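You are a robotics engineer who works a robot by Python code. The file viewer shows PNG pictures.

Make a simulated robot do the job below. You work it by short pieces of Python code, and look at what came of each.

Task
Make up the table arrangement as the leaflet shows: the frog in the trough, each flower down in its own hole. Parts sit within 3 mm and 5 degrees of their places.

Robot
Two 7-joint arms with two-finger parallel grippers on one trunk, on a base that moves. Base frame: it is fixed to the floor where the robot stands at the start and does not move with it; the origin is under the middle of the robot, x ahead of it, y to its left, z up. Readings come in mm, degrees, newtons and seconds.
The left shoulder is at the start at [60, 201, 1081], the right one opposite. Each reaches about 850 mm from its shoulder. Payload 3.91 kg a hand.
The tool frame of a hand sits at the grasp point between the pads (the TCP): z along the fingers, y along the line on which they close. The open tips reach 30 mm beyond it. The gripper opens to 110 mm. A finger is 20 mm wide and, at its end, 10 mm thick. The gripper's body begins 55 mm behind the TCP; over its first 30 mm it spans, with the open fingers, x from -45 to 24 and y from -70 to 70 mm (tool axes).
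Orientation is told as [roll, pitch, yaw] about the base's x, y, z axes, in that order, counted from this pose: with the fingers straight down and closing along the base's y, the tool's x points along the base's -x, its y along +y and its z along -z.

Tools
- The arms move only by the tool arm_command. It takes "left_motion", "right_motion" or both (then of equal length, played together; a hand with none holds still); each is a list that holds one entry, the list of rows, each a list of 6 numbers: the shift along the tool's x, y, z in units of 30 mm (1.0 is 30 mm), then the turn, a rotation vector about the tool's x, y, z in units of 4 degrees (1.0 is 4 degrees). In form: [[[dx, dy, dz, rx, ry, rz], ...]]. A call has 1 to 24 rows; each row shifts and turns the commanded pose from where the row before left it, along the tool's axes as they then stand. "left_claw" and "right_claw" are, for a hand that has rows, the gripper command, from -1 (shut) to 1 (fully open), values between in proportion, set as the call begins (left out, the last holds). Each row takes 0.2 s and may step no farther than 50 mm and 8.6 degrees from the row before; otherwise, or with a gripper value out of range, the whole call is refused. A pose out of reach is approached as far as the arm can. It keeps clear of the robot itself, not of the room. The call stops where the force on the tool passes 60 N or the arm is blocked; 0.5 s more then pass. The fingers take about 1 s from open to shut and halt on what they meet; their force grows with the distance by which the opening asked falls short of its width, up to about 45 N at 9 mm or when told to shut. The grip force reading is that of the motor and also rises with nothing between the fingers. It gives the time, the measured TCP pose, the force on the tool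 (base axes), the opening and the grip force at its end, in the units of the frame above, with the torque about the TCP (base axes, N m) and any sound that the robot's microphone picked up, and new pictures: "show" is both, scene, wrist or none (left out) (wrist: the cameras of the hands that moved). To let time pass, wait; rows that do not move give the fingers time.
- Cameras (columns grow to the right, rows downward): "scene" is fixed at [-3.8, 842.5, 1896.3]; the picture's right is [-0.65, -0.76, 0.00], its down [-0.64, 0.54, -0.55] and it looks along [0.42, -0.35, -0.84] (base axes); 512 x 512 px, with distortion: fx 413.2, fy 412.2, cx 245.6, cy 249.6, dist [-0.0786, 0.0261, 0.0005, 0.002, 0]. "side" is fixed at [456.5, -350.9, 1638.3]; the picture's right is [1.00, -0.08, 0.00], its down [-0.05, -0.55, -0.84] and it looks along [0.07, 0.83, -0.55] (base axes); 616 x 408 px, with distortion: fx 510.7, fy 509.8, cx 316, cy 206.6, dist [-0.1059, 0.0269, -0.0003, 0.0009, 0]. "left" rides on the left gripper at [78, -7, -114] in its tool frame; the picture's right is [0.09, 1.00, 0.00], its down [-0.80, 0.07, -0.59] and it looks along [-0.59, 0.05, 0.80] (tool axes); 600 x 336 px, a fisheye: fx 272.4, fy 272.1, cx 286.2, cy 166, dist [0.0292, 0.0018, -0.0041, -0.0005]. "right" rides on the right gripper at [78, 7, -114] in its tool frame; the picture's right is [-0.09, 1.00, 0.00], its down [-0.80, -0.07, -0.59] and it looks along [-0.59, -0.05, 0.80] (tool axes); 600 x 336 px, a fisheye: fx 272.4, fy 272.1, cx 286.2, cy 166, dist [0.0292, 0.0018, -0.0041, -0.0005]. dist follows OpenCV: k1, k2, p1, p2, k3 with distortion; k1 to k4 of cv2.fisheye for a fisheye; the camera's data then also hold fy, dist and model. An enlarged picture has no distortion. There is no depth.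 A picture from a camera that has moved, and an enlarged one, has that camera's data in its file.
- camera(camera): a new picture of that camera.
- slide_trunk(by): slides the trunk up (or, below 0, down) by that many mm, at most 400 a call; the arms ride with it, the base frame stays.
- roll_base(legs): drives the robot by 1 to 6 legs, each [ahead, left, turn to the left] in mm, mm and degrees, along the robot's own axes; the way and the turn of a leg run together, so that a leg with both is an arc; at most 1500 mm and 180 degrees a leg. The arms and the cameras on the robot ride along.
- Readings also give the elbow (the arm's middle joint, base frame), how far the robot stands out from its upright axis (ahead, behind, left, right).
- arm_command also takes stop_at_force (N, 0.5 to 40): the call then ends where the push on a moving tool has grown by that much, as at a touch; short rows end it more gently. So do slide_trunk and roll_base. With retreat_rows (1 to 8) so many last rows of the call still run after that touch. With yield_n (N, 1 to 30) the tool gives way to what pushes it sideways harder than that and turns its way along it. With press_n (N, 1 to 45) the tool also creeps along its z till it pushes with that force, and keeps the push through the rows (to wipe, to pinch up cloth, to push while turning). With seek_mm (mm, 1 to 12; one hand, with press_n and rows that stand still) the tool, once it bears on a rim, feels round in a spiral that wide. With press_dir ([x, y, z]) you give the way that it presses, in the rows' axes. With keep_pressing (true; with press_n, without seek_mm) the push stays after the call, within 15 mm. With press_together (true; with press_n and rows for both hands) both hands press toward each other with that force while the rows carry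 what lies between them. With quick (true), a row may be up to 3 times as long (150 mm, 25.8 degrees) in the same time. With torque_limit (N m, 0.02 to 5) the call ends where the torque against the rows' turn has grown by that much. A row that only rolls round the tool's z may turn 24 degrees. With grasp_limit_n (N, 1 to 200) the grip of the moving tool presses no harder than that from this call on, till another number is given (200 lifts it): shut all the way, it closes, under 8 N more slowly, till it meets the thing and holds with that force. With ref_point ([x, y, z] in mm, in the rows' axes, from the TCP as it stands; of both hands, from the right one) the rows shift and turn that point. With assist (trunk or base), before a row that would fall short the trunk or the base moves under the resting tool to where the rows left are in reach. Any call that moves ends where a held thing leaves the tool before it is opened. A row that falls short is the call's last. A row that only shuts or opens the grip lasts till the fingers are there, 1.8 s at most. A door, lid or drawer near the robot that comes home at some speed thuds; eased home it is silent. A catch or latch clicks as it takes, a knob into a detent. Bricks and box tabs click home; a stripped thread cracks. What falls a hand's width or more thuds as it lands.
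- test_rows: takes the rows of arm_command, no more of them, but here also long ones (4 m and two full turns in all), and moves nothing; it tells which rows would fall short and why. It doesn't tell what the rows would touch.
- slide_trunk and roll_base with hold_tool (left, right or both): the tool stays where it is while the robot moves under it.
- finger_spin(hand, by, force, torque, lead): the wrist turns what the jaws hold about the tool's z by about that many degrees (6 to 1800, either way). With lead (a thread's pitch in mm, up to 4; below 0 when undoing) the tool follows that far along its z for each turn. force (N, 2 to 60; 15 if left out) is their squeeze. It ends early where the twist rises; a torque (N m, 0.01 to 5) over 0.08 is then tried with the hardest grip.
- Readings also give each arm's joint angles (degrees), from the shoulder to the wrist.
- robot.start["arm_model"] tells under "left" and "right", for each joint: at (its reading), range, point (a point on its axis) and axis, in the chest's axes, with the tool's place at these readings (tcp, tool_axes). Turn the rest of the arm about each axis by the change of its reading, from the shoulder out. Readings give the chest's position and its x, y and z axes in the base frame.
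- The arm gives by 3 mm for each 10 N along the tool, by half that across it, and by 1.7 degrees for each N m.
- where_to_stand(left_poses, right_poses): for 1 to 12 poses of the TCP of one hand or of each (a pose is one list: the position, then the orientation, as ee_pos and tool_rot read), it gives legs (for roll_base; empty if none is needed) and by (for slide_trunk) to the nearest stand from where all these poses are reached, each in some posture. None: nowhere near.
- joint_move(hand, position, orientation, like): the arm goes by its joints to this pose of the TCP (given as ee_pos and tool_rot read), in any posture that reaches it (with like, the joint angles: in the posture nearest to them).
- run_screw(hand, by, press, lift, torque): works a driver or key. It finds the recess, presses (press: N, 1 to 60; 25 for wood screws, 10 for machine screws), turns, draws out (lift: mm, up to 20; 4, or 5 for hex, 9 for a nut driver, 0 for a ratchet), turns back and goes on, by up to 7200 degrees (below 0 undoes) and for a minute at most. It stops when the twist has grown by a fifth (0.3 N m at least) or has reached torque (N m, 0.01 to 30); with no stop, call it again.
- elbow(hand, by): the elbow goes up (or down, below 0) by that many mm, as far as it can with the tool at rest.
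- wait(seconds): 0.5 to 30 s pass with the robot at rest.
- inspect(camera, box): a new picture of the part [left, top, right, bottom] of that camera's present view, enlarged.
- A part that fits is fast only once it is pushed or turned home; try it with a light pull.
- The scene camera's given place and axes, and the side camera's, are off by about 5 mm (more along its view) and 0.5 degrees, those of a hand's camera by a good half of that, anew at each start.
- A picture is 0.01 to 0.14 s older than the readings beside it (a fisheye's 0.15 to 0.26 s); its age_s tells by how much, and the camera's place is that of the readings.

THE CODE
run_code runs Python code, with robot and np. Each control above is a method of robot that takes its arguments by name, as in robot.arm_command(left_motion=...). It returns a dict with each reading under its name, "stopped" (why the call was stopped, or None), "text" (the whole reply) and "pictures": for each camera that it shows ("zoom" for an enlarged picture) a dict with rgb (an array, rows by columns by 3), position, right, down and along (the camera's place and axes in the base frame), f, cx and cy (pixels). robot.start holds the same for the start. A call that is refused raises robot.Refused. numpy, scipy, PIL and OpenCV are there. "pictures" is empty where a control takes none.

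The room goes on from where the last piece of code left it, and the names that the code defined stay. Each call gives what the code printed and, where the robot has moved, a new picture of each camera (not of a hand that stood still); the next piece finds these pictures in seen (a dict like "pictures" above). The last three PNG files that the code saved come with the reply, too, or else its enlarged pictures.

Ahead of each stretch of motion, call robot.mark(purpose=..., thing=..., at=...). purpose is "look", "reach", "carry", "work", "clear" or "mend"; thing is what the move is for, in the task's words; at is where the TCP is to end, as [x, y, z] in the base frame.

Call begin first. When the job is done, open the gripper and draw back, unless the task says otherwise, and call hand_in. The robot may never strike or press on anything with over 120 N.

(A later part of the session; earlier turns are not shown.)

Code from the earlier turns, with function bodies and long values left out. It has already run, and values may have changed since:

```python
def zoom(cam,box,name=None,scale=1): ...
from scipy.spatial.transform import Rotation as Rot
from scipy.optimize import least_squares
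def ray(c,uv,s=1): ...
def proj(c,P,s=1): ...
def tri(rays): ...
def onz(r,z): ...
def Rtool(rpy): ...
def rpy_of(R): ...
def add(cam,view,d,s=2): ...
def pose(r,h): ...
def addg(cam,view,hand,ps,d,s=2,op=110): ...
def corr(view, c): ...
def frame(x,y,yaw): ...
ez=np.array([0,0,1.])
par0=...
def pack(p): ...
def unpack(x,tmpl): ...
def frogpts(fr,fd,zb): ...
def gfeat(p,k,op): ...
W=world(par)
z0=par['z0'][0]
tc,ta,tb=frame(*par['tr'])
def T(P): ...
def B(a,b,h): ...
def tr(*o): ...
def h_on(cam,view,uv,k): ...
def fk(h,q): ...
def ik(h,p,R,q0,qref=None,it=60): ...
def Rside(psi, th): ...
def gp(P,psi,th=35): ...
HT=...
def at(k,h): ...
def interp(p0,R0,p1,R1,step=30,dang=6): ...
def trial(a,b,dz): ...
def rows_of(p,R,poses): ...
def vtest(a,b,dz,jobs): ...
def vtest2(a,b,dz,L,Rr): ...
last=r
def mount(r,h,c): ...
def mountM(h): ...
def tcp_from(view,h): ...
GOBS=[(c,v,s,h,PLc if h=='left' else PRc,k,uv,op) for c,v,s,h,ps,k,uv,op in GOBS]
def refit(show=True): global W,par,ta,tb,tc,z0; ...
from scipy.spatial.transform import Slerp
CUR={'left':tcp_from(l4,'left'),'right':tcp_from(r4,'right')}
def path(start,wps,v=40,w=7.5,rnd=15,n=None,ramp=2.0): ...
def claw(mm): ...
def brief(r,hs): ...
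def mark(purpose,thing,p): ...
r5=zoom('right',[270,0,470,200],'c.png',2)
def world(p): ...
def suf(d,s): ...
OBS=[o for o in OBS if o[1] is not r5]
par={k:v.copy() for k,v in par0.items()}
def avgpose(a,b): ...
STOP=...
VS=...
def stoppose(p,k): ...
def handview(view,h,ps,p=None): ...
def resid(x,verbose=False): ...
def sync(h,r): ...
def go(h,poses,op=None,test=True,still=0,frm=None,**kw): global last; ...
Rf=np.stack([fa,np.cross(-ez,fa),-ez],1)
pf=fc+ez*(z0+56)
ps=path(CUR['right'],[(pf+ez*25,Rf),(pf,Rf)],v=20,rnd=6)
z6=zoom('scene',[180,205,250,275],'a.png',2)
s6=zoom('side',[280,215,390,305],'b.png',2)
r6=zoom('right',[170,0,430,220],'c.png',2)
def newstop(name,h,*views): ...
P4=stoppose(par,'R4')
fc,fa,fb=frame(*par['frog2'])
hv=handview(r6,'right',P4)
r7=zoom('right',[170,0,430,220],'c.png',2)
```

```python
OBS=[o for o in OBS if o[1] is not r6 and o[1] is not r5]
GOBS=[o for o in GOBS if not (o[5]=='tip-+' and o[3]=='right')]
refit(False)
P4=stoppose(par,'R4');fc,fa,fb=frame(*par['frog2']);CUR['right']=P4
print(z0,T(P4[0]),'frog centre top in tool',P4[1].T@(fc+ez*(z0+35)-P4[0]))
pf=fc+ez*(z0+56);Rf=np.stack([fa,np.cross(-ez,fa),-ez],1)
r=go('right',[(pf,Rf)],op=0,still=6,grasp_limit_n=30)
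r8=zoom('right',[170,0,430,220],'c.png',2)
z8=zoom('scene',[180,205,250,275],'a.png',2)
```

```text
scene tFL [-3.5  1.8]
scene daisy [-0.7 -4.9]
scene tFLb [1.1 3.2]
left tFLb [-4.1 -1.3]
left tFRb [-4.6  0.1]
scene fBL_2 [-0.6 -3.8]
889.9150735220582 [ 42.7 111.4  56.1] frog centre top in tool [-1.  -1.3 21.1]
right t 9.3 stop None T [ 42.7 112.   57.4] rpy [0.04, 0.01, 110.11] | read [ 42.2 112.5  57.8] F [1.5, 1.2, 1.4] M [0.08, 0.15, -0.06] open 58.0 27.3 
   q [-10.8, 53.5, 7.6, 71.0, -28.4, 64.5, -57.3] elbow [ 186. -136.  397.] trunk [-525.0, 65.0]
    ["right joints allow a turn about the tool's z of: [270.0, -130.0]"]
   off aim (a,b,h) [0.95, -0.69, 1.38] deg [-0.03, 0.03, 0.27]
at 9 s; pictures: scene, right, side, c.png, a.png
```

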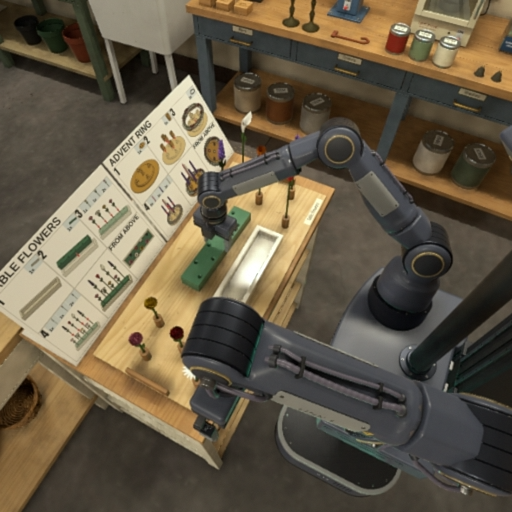

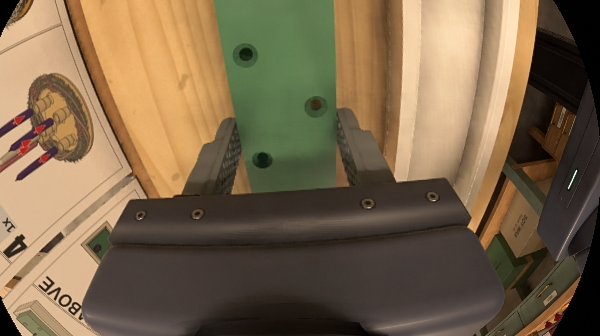

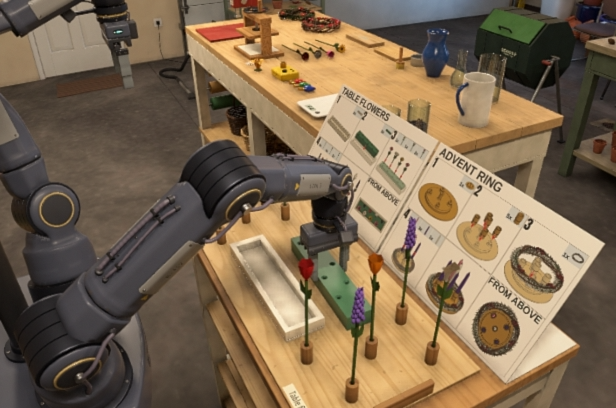

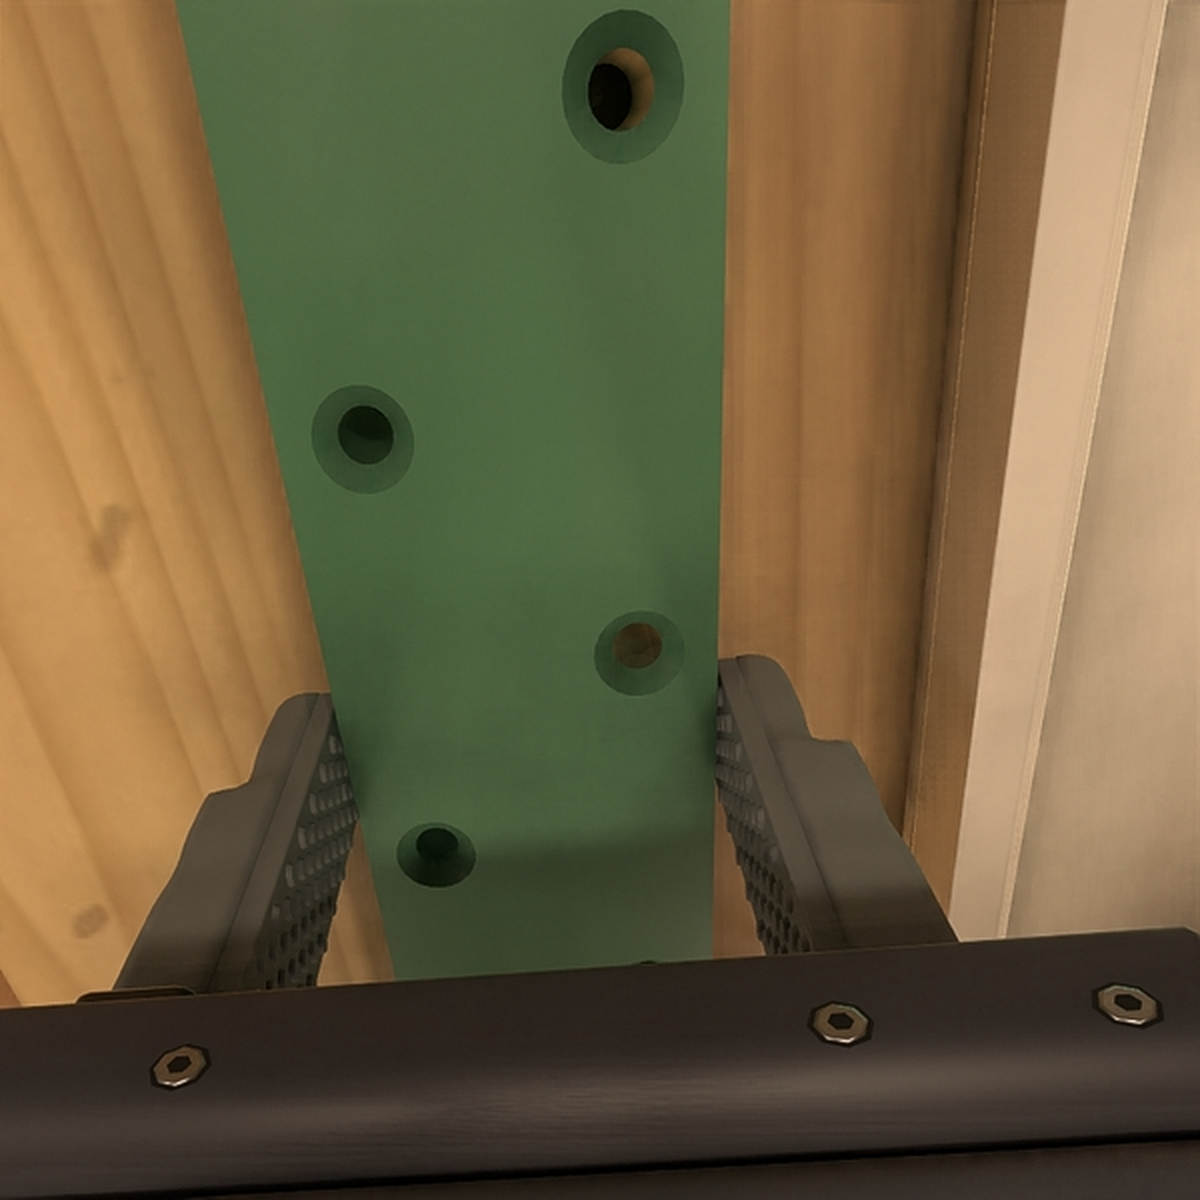

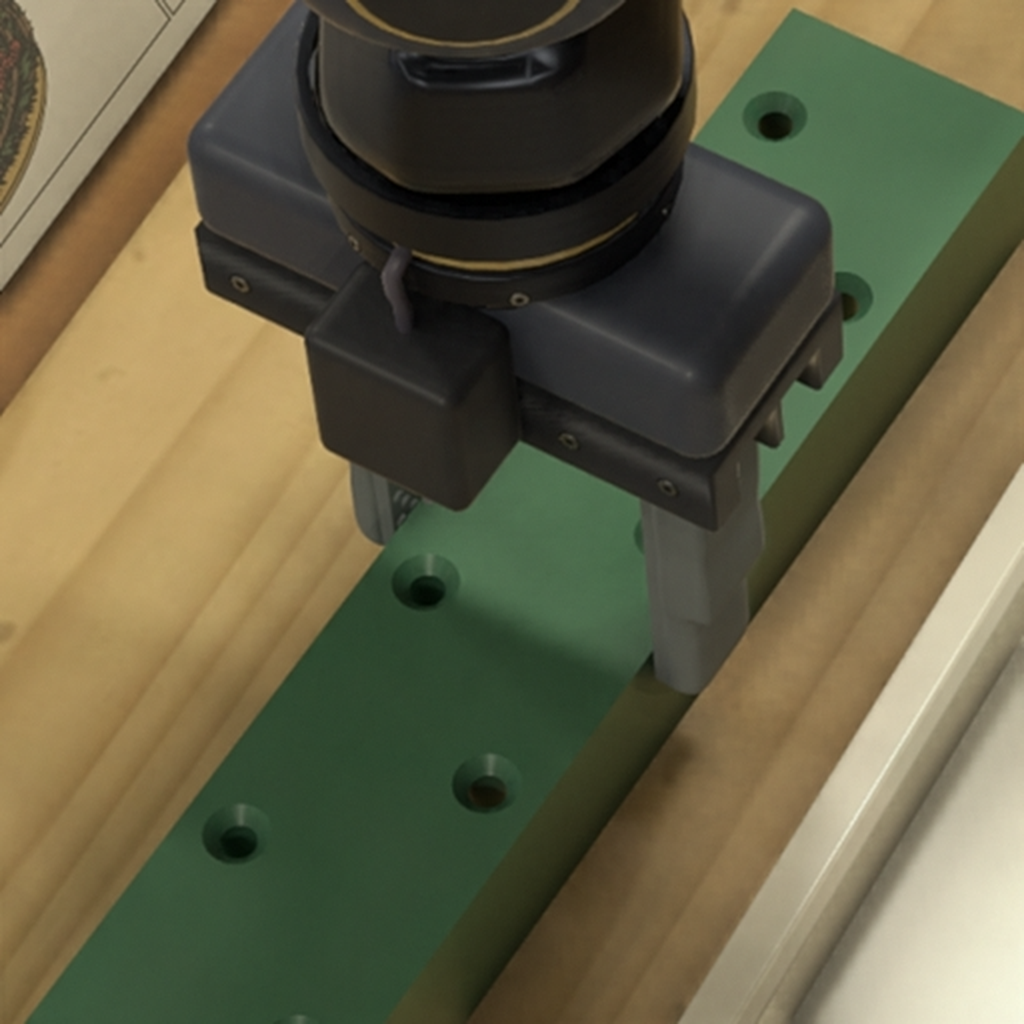

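```python
par0['fd']=par['fd'].copy()
I=(np.zeros(3),np.eye(3))
def fit_frog_in_tool(view,d):
    hv=handview(view,'right',I)
    def f(x):
        P=frogpts((0,0,90),(284,58,35,66,35),-35)   # a along +x, b along +y, top at z=0
        R=Rot.from_rotvec(np.radians(x[3:])).as_matrix()@np.diag([1.,-1,-1])
        return np.r_[np.concatenate([proj(hv,R@P[k]+x[:3],2)[0]-uv for k,uv in d.items()]),x[3]/0.3,x[4]/0.5]
    s=least_squares(f,[0,0,21,0,0,0]);return s.x,s.fun
x,f=fit_frog_in_tool(r8,{'hF4':(623,87),'hB3':(363,439),'hF3':(639,653),'hB2':(436,855)});print(x.round(2).tolist(),f)
fin=x
Rt=np.stack([ta,np.cross(-ez,ta),-ez],1)
pt=B(0,0,33+35)-Rt@np.array([fin[0],0,fin[2]])
mark('carry','frog',pt-ez*27)
p0,R0=CUR['right']
ps=path(CUR['right'],[(p0+ez*48,R0),(np.r_[pt[:2],p0[2]+48],Rt),(pt,Rt)],v=24,rnd=9)
print([T(p).round().tolist() for p,R in ps])
r=go('right',ps,still=1)
z9=zoom('scene',[215,205,305,305],'a.png',2)
s9=zoom('side',[220,215,350,345],'b.png',2)
r9=zoom('right',[170,0,430,220],'c.png',2)
```

```text
[-1.82, -0.03, 23.3, 0.03, -0.16, 0.1] [ 0.   0.1 -0.3 -0.   0.4  0.1 -0.1 -0.3  0.1 -0.3]
[[43.0, 112.0, 68.0], [43.0, 112.0, 89.0], [39.0, 102.0, 105.0], [32.0, 82.0, 105.0], [24.0, 62.0, 105.0], [17.0, 42.0, 105.0], [10.0, 22.0, 105.0], [3.0, 3.0, 101.0], [2.0, 0.0, 91.0]]
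right t 11.5 stop None T [ 2.2 -0.3 91.7] rpy [0.03, 0.27, 112.47] | read [ 2.6 -0.1 91.1] F [-0.5, 0.0, -5.4] M [0.01, -0.03, 0.03] open 58.0 27.2 
   q [-18.7, 39.9, 9.2, 94.1, -28.4, 59.1, -45.9] elbow [ 186. -198.  459.] trunk [-525.0, 65.0]
    ["right joints allow a turn about the tool's z of: [290.0, -140.0]"]
   off aim (a,b,h) [0.37, -0.34, 0.41] deg [-0.26, -0.08, -0.35]
at 12 s; pictures: scene, right, side, a.png, b.png, c.png
```

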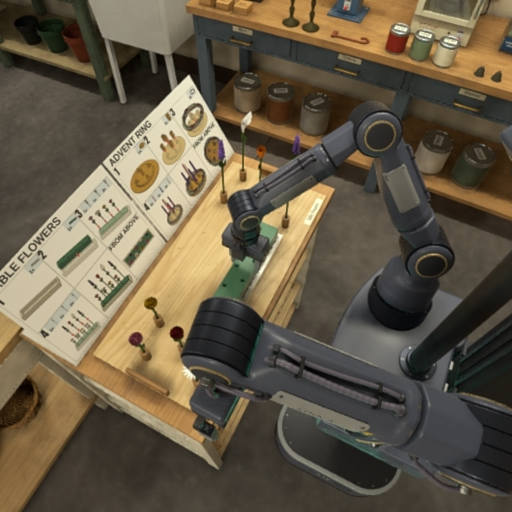

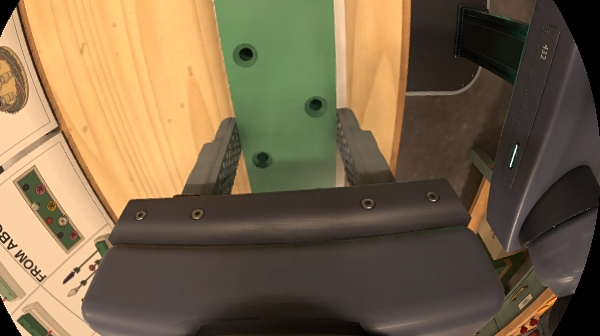

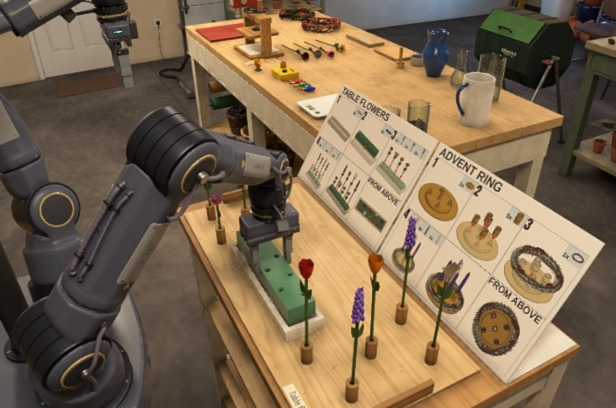

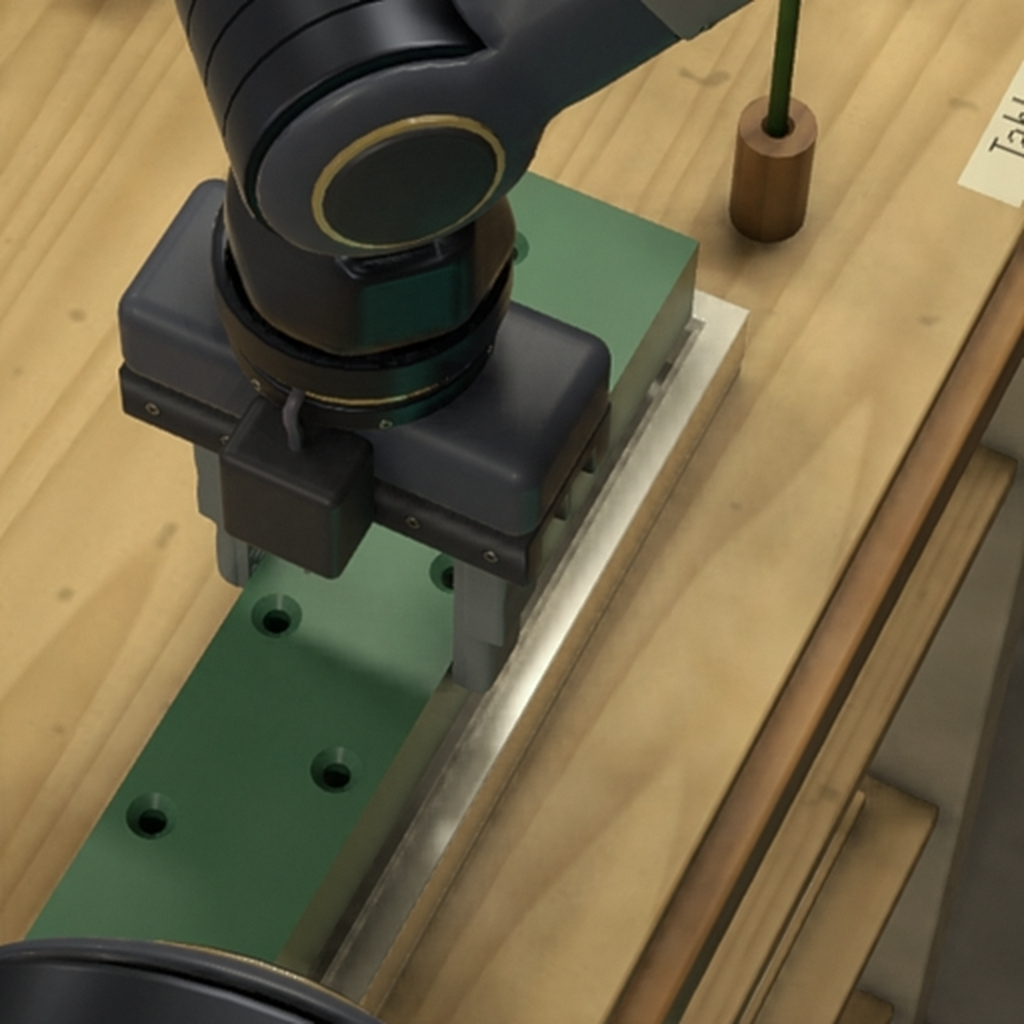

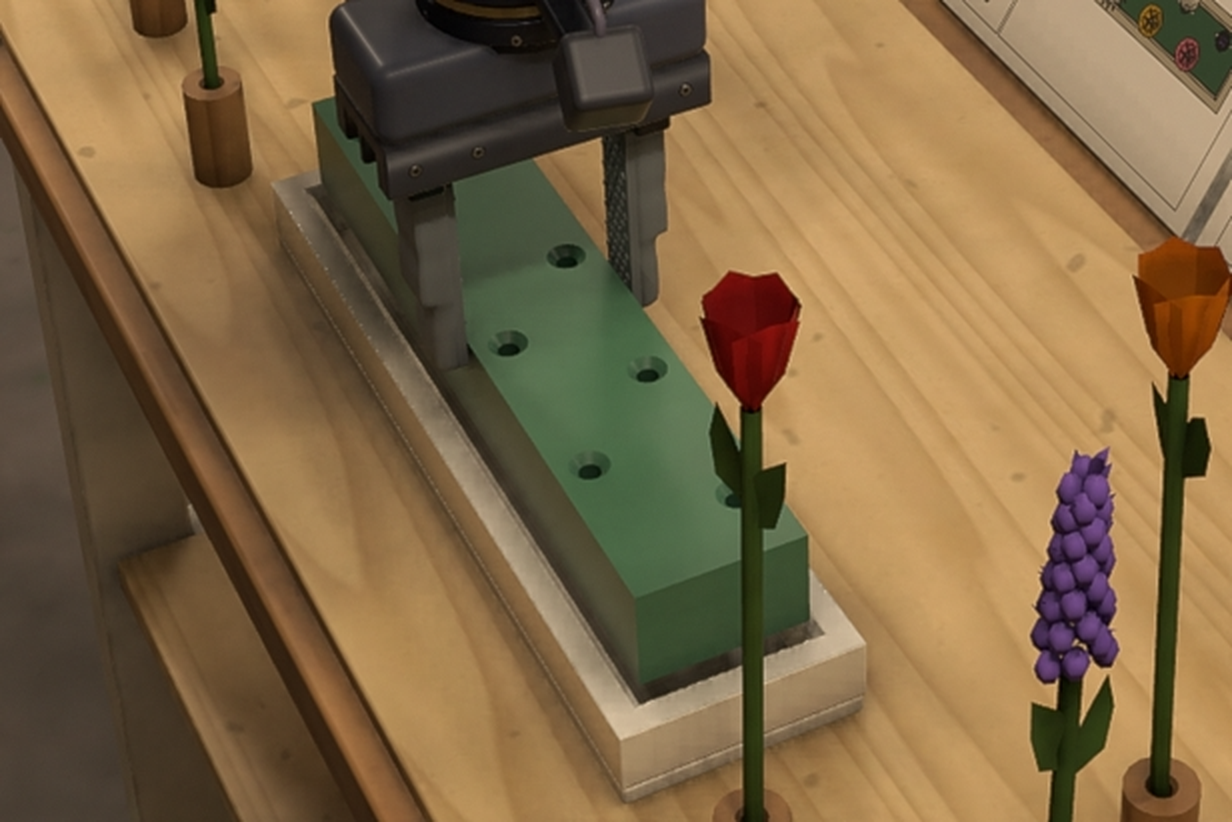

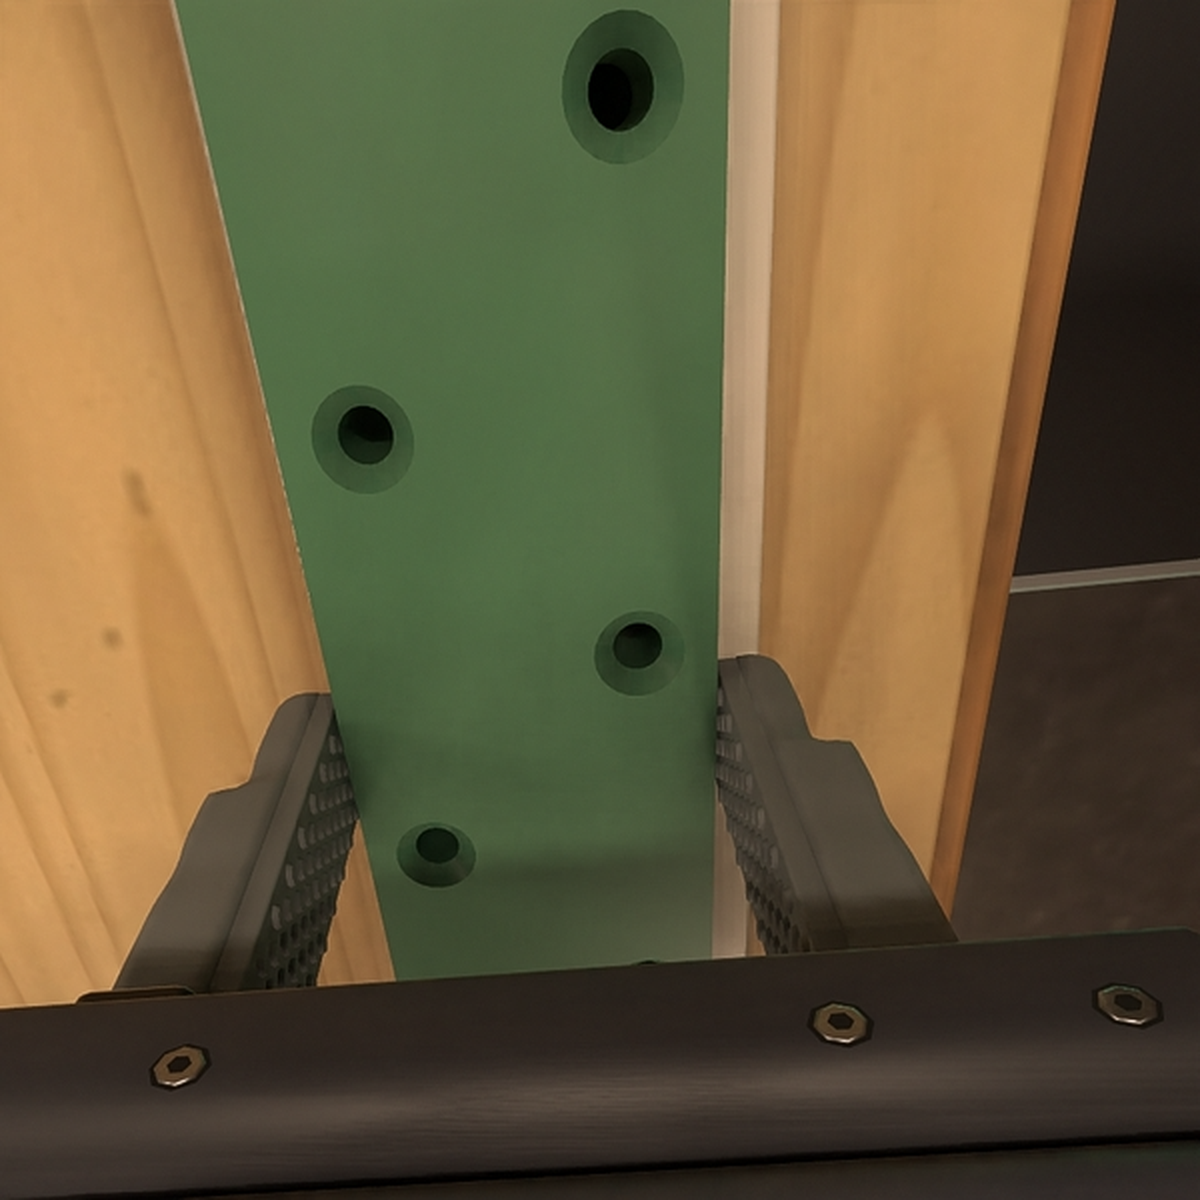

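```python
def fit_frog(obsl,x0=(0,0,0,33)):
    def f(x):
        c=B(x[0],x[1],0);P=frogpts((c[0],c[1],par['tr'][2]+x[2]),par['fd'],z0+x[3])
        return np.concatenate([proj(corr(v,par[cam]),P[k],2)[0]-uv for cam,v,d in obsl for k,uv in d.items()])
    s=least_squares(f,x0);return s.x.round(2).tolist(),s.fun
print(fit_frog([('scene',z9,{'fFR':(698,241),'hB2':(276,614),'hF2':(335,769),'hB1':(150,815)}),
 ('side',s9,{'fFL':(312,103),'fFR':(636,597),'fBR':(808,534),'fFRb':(638,684),'hB2':(565,256),'hF3':(508,343),'hB3':(647,369),'hF4':(590,464)})]))
for cam,v,k,uv in (('scene',z9,'tFR',(748,312)),('side',s9,'tFR',(621,738)),('side',s9,'tBR',(866,643)),('side',s9,'tFL',(272,183))): print(k,proj(corr(v,par[cam]),W[k],2)[0]-uv)
```

```text
([0.76, 0.49, -0.48, 34.81], array([ 0.4,  1.2, -0. ,  1. ,  1.4,  0.3,  1.6, -0.1,  0.7, -2.3, -0.6,  0.6,  0. ,  1. ,  1.6, -2.4,  1.9, -0.3,  0.5, -0.2,  0.9,  0. , -0.4,
        0.8]))
tFR [-0.8  0.1]
tFR [0.2 0.5]
tBR [-0.3  0.7]
tFL [1.2 0. ]
at 12 s; pictures: none, as the robot has not moved
```

```python
p0,R0=CUR['right']
R1=Rot.from_euler('z',0.48,degrees=True).as_matrix()@R0
p1=p0-ta*0.76-tb*0.49
ps=[(p1-ez*d,R1) for d in (2,6,10,15,20,24,27,29.5,31.5)]
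r=go('right',ps,stop_at_force=9)
z9=zoom('scene',[215,205,305,305],'a.png',2)
s9=zoom('side',[220,215,350,345],'b.png',2)
```

```text
right t 13.9 stop stopped in row 9 (right hand): the force on the tool changed by as much as was asked; the commanded pose now lies on the row's line, as far along as the tool got T [ 0.4 -0.8 65. ] rpy [0.12, 0.15, 112.87] | read [ 0.8  0.2 65.6] F [0.2, -0.4, -5.4] M [0.03, 0.02, -0.01] open 58.0 27.0 
   q [-18.2, 42.6, 8.5, 95.4, -29.6, 55.3, -45.3] elbow [ 183. -182.  449.] trunk [-525.0, 65.0]
    ["right joints allow a turn about the tool's z of: [290.0, -150.0]", "stopped in row 9 (right hand): the force on the tool changed by as much as was asked; the commanded pose now lies on the row's line, as far along as the tool got"]
   off aim (a,b,h) [-1.05, 0.07, 4.74] deg [0.07, 0.13, -0.08]
at 14 s; pictures: scene, right, side, a.png, b.png
```

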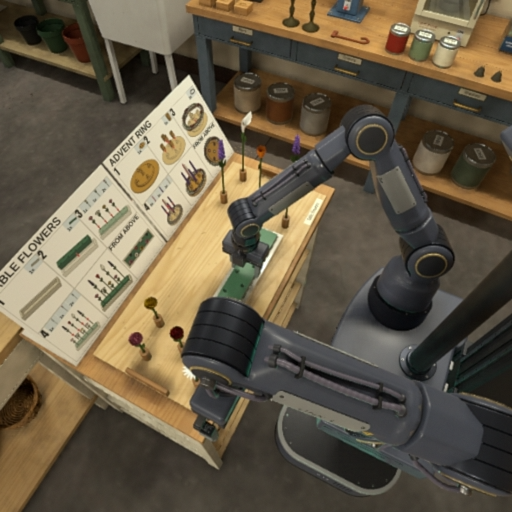

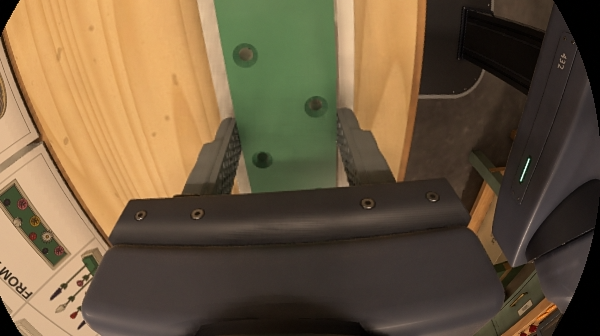

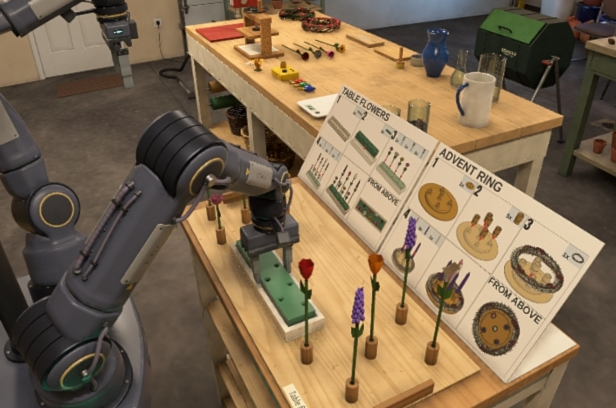

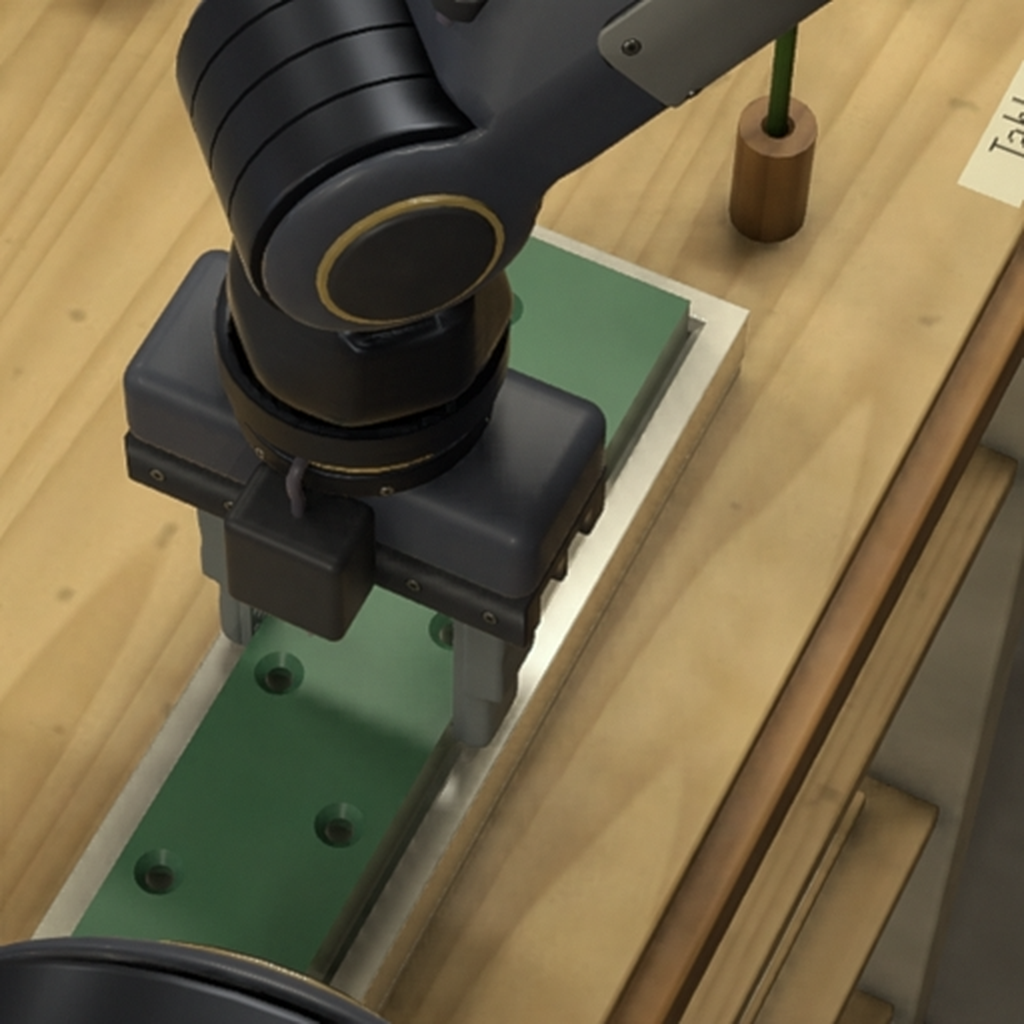

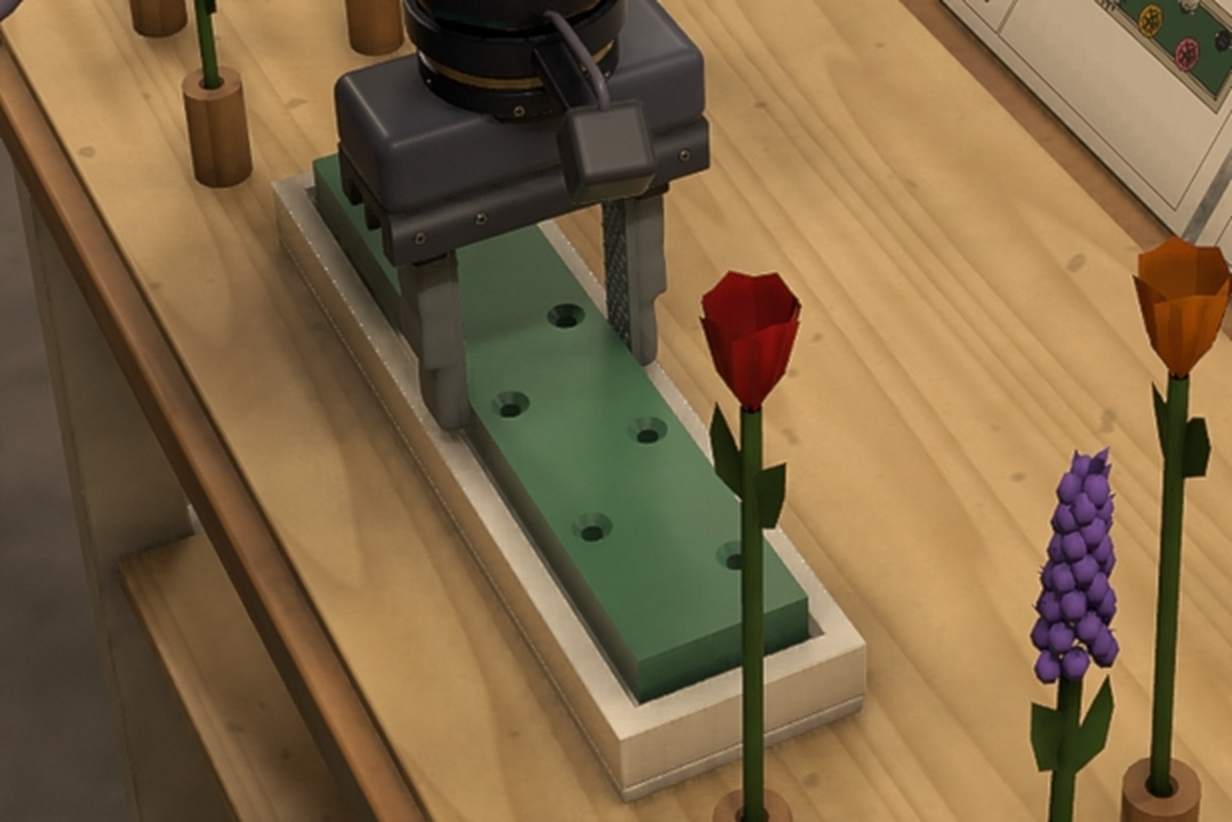

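```python
print(fit_frog([('scene',z9,{'fFR':(690,301),'hB2':(279,673),'hF2':(338,825),'hB1':(158,871)}),
 ('side',s9,{'fFL':(313,161),'fFR':(638,659),'fBR':(807,596),'hB2':(565,315),'hF3':(510,404),'hB3':(647,429),'hF4':(592,526)})]))
```

```text
([-0.61, -0.28, -0.03, 7.94], array([-0.3,  0.4, -0.3,  0. ,  1.3,  0.2,  0.6,  0.5,  0.5, -1.2,  0. ,  0.5,  0.1, -0.4,  1.5,  0.3, -0.1, -0.5,  0.6,  0.2, -0.7,  0. ]))
at 14 s; pictures: none, as the robot has not moved
```

```python
p0,R0=CUR['right']
r=go('right',[(p0-ez*1.5,R0),(p0-ez*2.6,R0)],still=1)
assert r['right_force'][2]>-3.5, 'not yet seated'
parkR=gp(B(290,-130,345),0,35)
mark('clear','frog',parkR[0])
p0,R0=CUR['right']
ps=[(p0,R0)]*3+path(CUR['right'],[(p0+ez*45,R0),(B(60,-70,260),Slerp([0,1],Rot.from_matrix([R0,parkR[1]]))(0.45).as_matrix()),parkR],v=42,w=8,rnd=20)
print(len(ps),[T(p).round().tolist() for p,R in ps])
r=go('right',ps,op=74)
```

```text
right t 14.6 stop None T [ 0.4 -0.8 64.9] rpy [0.11, 0.16, 112.86] | read [ 0.7  0.1 65.6] F [0.3, -2.2, 2.2] M [0.02, 0.07, -0.02] open 58.0 27.2 
   q [-18.2, 42.6, 8.5, 95.4, -29.6, 55.3, -45.3] elbow [ 183. -182.  449.] trunk [-525.0, 65.0]
    ["right joints allow a turn about the tool's z of: [290.0, -150.0]"]
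   off aim (a,b,h) [-0.02, -0.08, 2.59] deg [-0.01, -0.01, -0.01]
18 [[0.0, -1.0, 65.0], [0.0, -1.0, 65.0], [0.0, -1.0, 65.0], [1.0, -1.0, 85.0], [7.0, -8.0, 124.0], [17.0, -20.0, 151.0], [27.0, -31.0, 176.0], [37.0, -43.0, 202.0], [47.0, -55.0, 227.0], [59.0, -67.0, 252.0], [83.0, -78.0, 269.0], [115.0, -88.0, 283.0], [147.0, -99.0, 296.0], [178.0, -109.0, 310.0], [210.0, -120.0, 323.0], [242.0, -131.0, 336.0], [274.0, -141.0, 350.0], [290.0, -146.0, 356.0]]
right t 19.9 stop None T [ 293.5 -144.9  354.3] rpy [0.14, -55.0, 22.91] | read [ 293.1 -144.5  353.9] F [-0.1, 0.0, -0.2] M [-0.03, 0.0, 0.02] open 73.8 0.0 
   q [-5.9, -41.0, -7.8, 120.7, -20.1, 44.2, -6.4] elbow [ 270. -623.  425.] trunk [-525.0, 65.0]
    ["right joints allow a turn about the tool's z of: [220.0, -210.0]"]
   off aim (a,b,h) [3.54, 1.47, -2.14] deg [0.08, 0.03, 0.21]
at 20 s; pictures: scene, right, side
```

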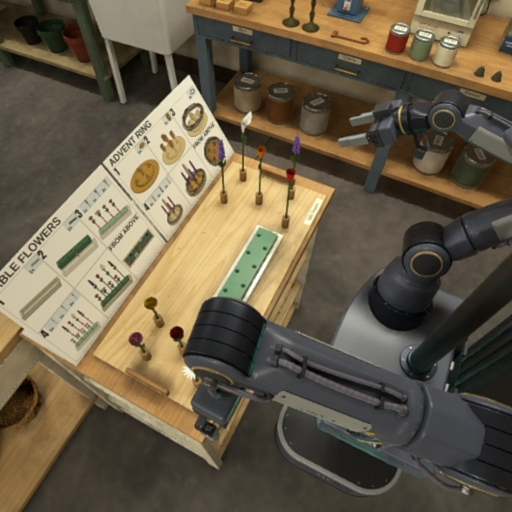

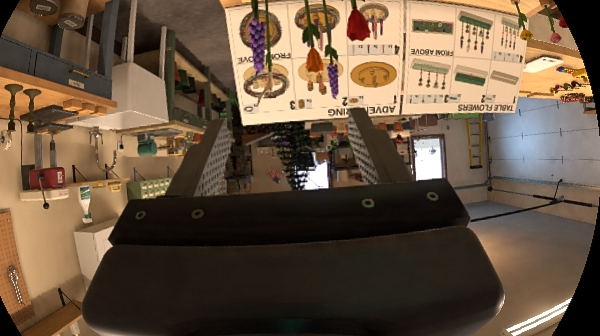

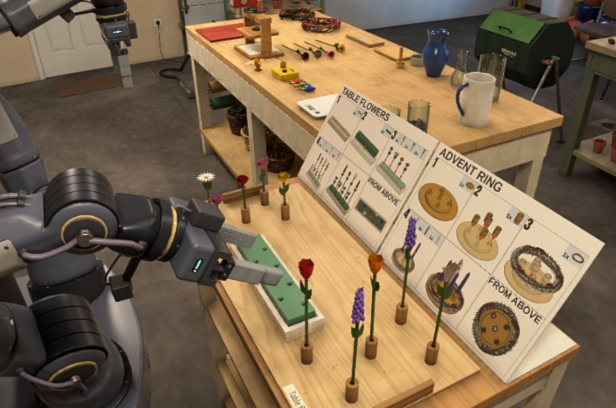

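```python
mark('reach','pink flower',gp(at('pinkA',59),0,45)[0])
r=robot.slide_trunk(by=-180);last=r
sync('left',r);sync('right',r);brief(r,['left','right'])
z10=zoom('scene',[200,215,300,335],'a.png',2)
s10=zoom('side',[220,215,350,345],'b.png',2)
s11=zoom('side',[170,150,320,250],'c.png',2)
```

```text
left t 22.7 stop None T [-379.8 -176.1  230.9] rpy [-0.01, -0.04, 22.88] | read [-381.  -176.1  231.1] F [-0.4, 0.6, -0.6] M [0.04, -0.01, 0.0] open 110.1 0.1 
   q [24.2, -12.0, 19.9, 79.2, -16.9, 109.7, -10.7] elbow [-326. -465.  333.] trunk [-345.0, 245.0]
right t 22.7 stop None T [ 293.5 -145.4  173.4] rpy [-0.0, -55.01, 23.08] | read [ 293.4 -145.   173.5] F [0.2, -0.1, 0.4] M [0.01, 0.0, -0.01] open 73.8 0.0 
   q [-6.4, -41.0, -8.0, 120.8, -20.7, 44.2, -5.9] elbow [ 275. -620.  243.] trunk [-345.0, 245.0]
at 23 s; pictures: scene, right, left, side, a.png, b.png, c.png
```

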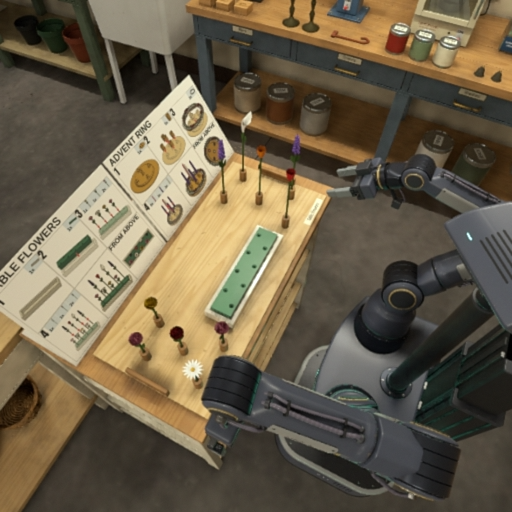

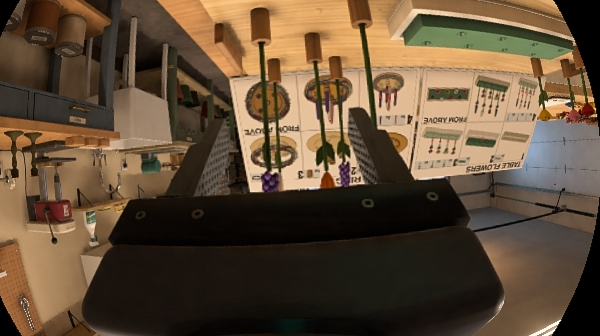

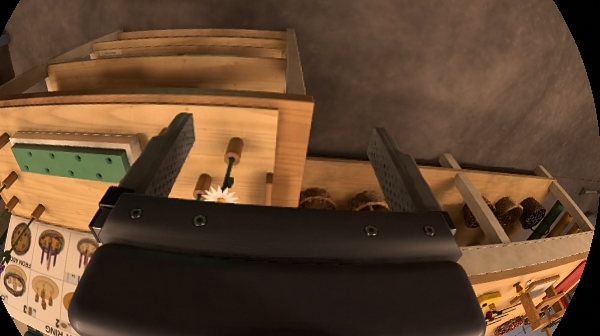

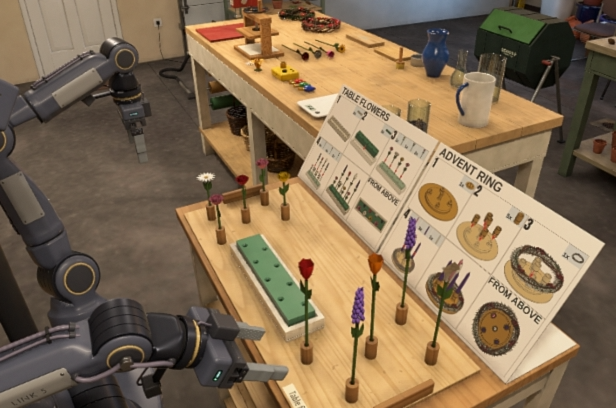

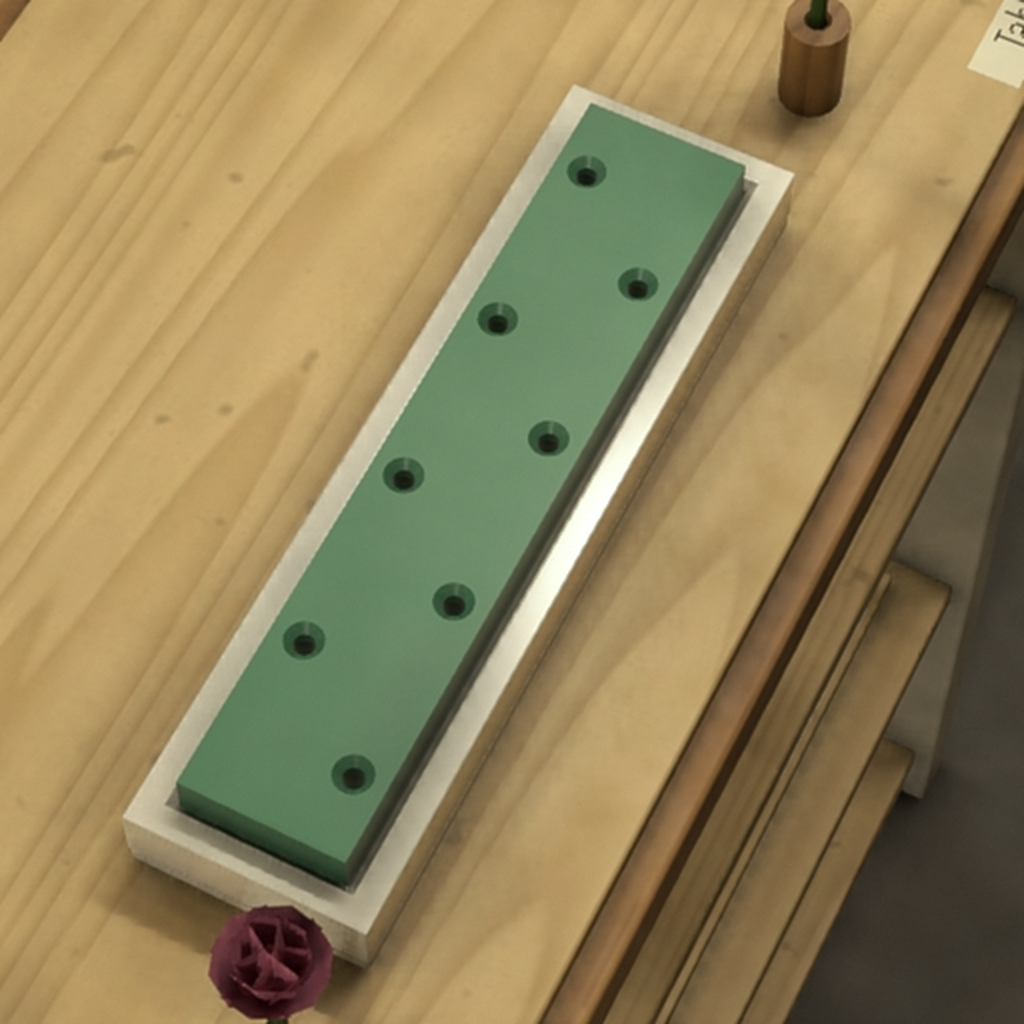

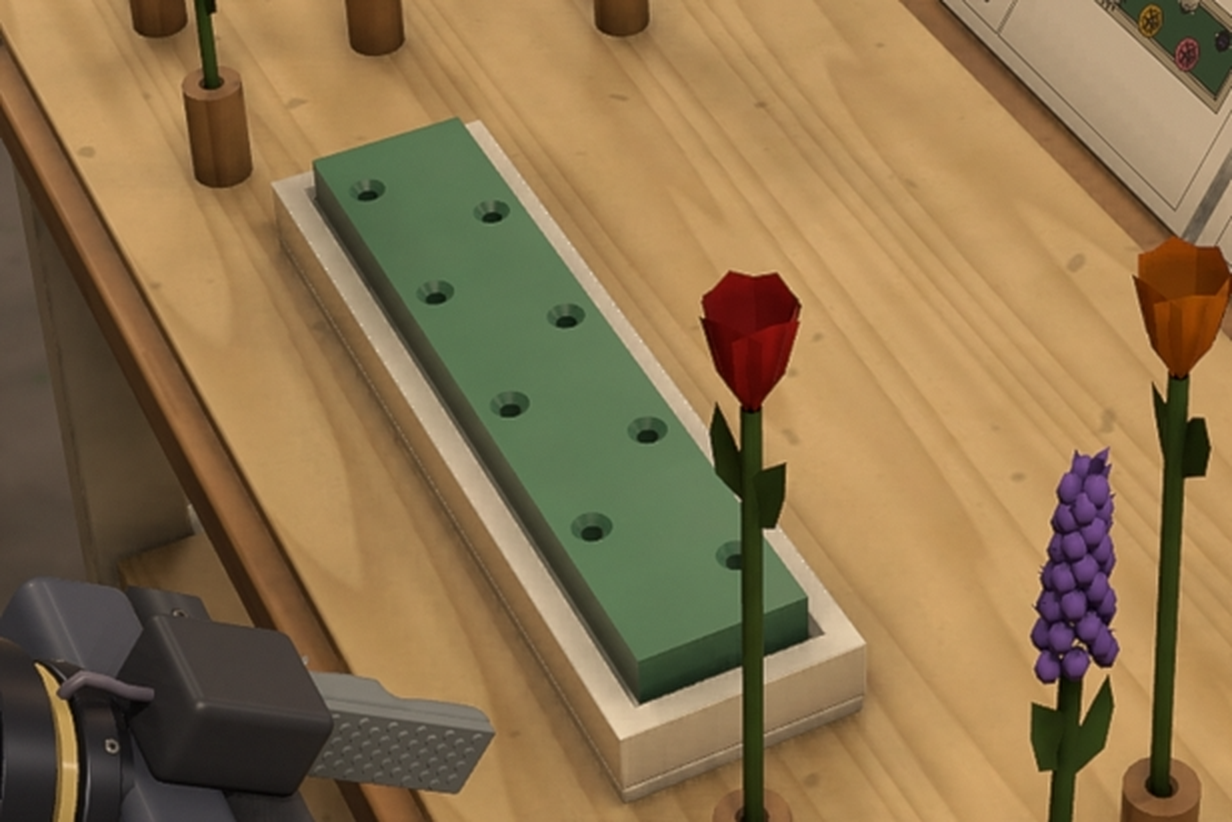

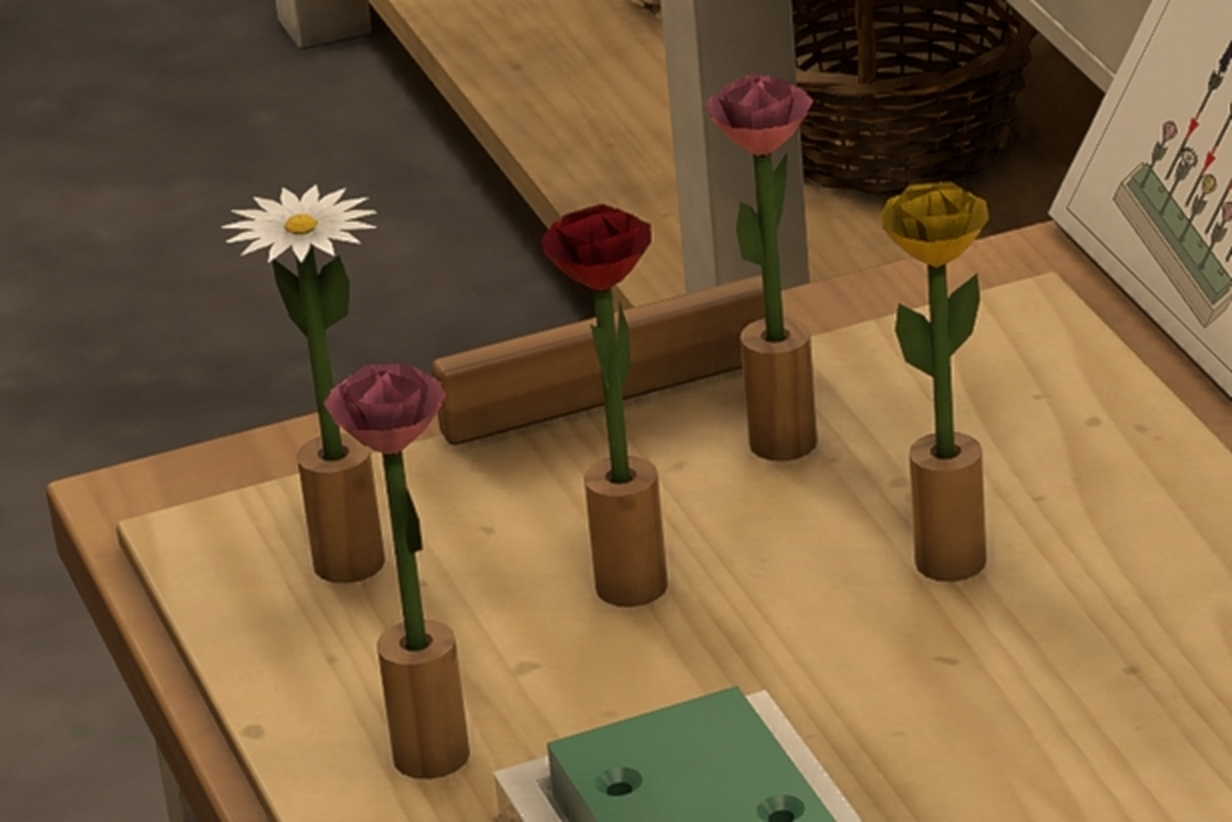

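```python
par0['frog3']=np.r_[par['tr'],8.]
add('scene',z10,suf({'fBR':(592,103),'fFR':(745,166),'fFL':(345,863),'fBL':(177,786),'hB4':(587,171),'hB3':(498,319),'hB2':(403,474),'hB1':(304,639),'hF4':(638,284),'hF3':(548,438),'hF2':(453,601),'hF1':(353,774)},'_3'))
add('scene',z10,{'tBR':(575,85),'tFR':(794,175),'tFL':(366,930),'tBL':(122,817)})
add('side',s10,suf({'fFL':(313,161),'fBL':(458,117),'fFR':(638,659),'fBR':(807,596),'hF1':(367,190),'hF2':(435,292),'hF3':(510,404),'hF4':(592,526),'hB1':(491,211),'hB2':(565,315),'hB3':(647,429)},'_3'))
add('side',s10,{'tFL':(272,183),'tBL':(478,121),'tFR':(621,738),'tBR':(866,643)})
refit(False)
print(z0,par['frog3'],par['tr'],{k:T(W['h'+k+'_3']).round(1).tolist() for k in HT})
GZ=22.
g=gp(at('pinkA',57),0,45)
mark('reach','pink flower',g[0])
pre=(g[0]-g[1][:,2]*70,g[1])
ps=path(CUR['left'],[pre,g],v=32,w=7,rnd=18)
print(len(ps),[T(p).round().tolist() for p,R in ps])
r=go('left',ps,op=40,still=1)
l5=zoom('left',[200,0,380,200],'a.png',2)
s12=zoom('side',[185,175,260,255],'b.png',2)
z12=zoom('scene',[190,300,270,380],'c.png',2)
```

```text
scene tBL [-0.  -3.2]
scene daisy [-0.7 -5. ]
left tFLb [-4.6 -1.6]
left tFRb [-4.7 -0.1]
scene fBL_2 [-0.6 -3.8]
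scene fBL_3 [-0.3 -4.4]
scene tFL [-1.9  4. ]
889.9608139431242 [428.6 480.   22.8   8. ] [429.1 479.5  22.8] {'F1': [-115.9, -17.8, 43.0], 'F2': [-50.1, -17.8, 43.0], 'F3': [15.8, -17.8, 43.0], 'F4': [81.7, -17.8, 43.0], 'B1': [-83.0, 17.2, 43.0], 'B2': [-17.1, 17.2, 43.0], 'B3': [48.7, 17.2, 43.0], 'B4': [114.6, 17.3, 43.0]}
10 [[-368.0, -171.0, 223.0], [-343.0, -162.0, 207.0], [-318.0, -152.0, 191.0], [-293.0, -143.0, 175.0], [-269.0, -133.0, 160.0], [-244.0, -123.0, 144.0], [-221.0, -113.0, 127.0], [-210.0, -94.0, 105.0], [-210.0, -72.0, 83.0], [-210.0, -61.0, 73.0]]
left t 25.4 stop None T [-209.6  -63.4   72.4] rpy [-0.05, -44.79, 22.55] | read [-209.9  -63.8   71.6] F [-0.3, 1.2, 0.0] M [-0.01, -0.01, 0.02] open 40.4 0.0 
   q [39.3, -19.7, 54.0, 128.3, -26.6, 25.9, 30.4] elbow [-281. -488.  336.] trunk [-345.0, 245.0]
    ["left joints allow a turn about the tool's z of: [230.0, -150.0]"]
   off aim (a,b,h) [0.17, -2.49, -0.18] deg [-0.11, 0.18, -0.31]
at 25 s; pictures: scene, left, side, a.png, b.png, c.png
```

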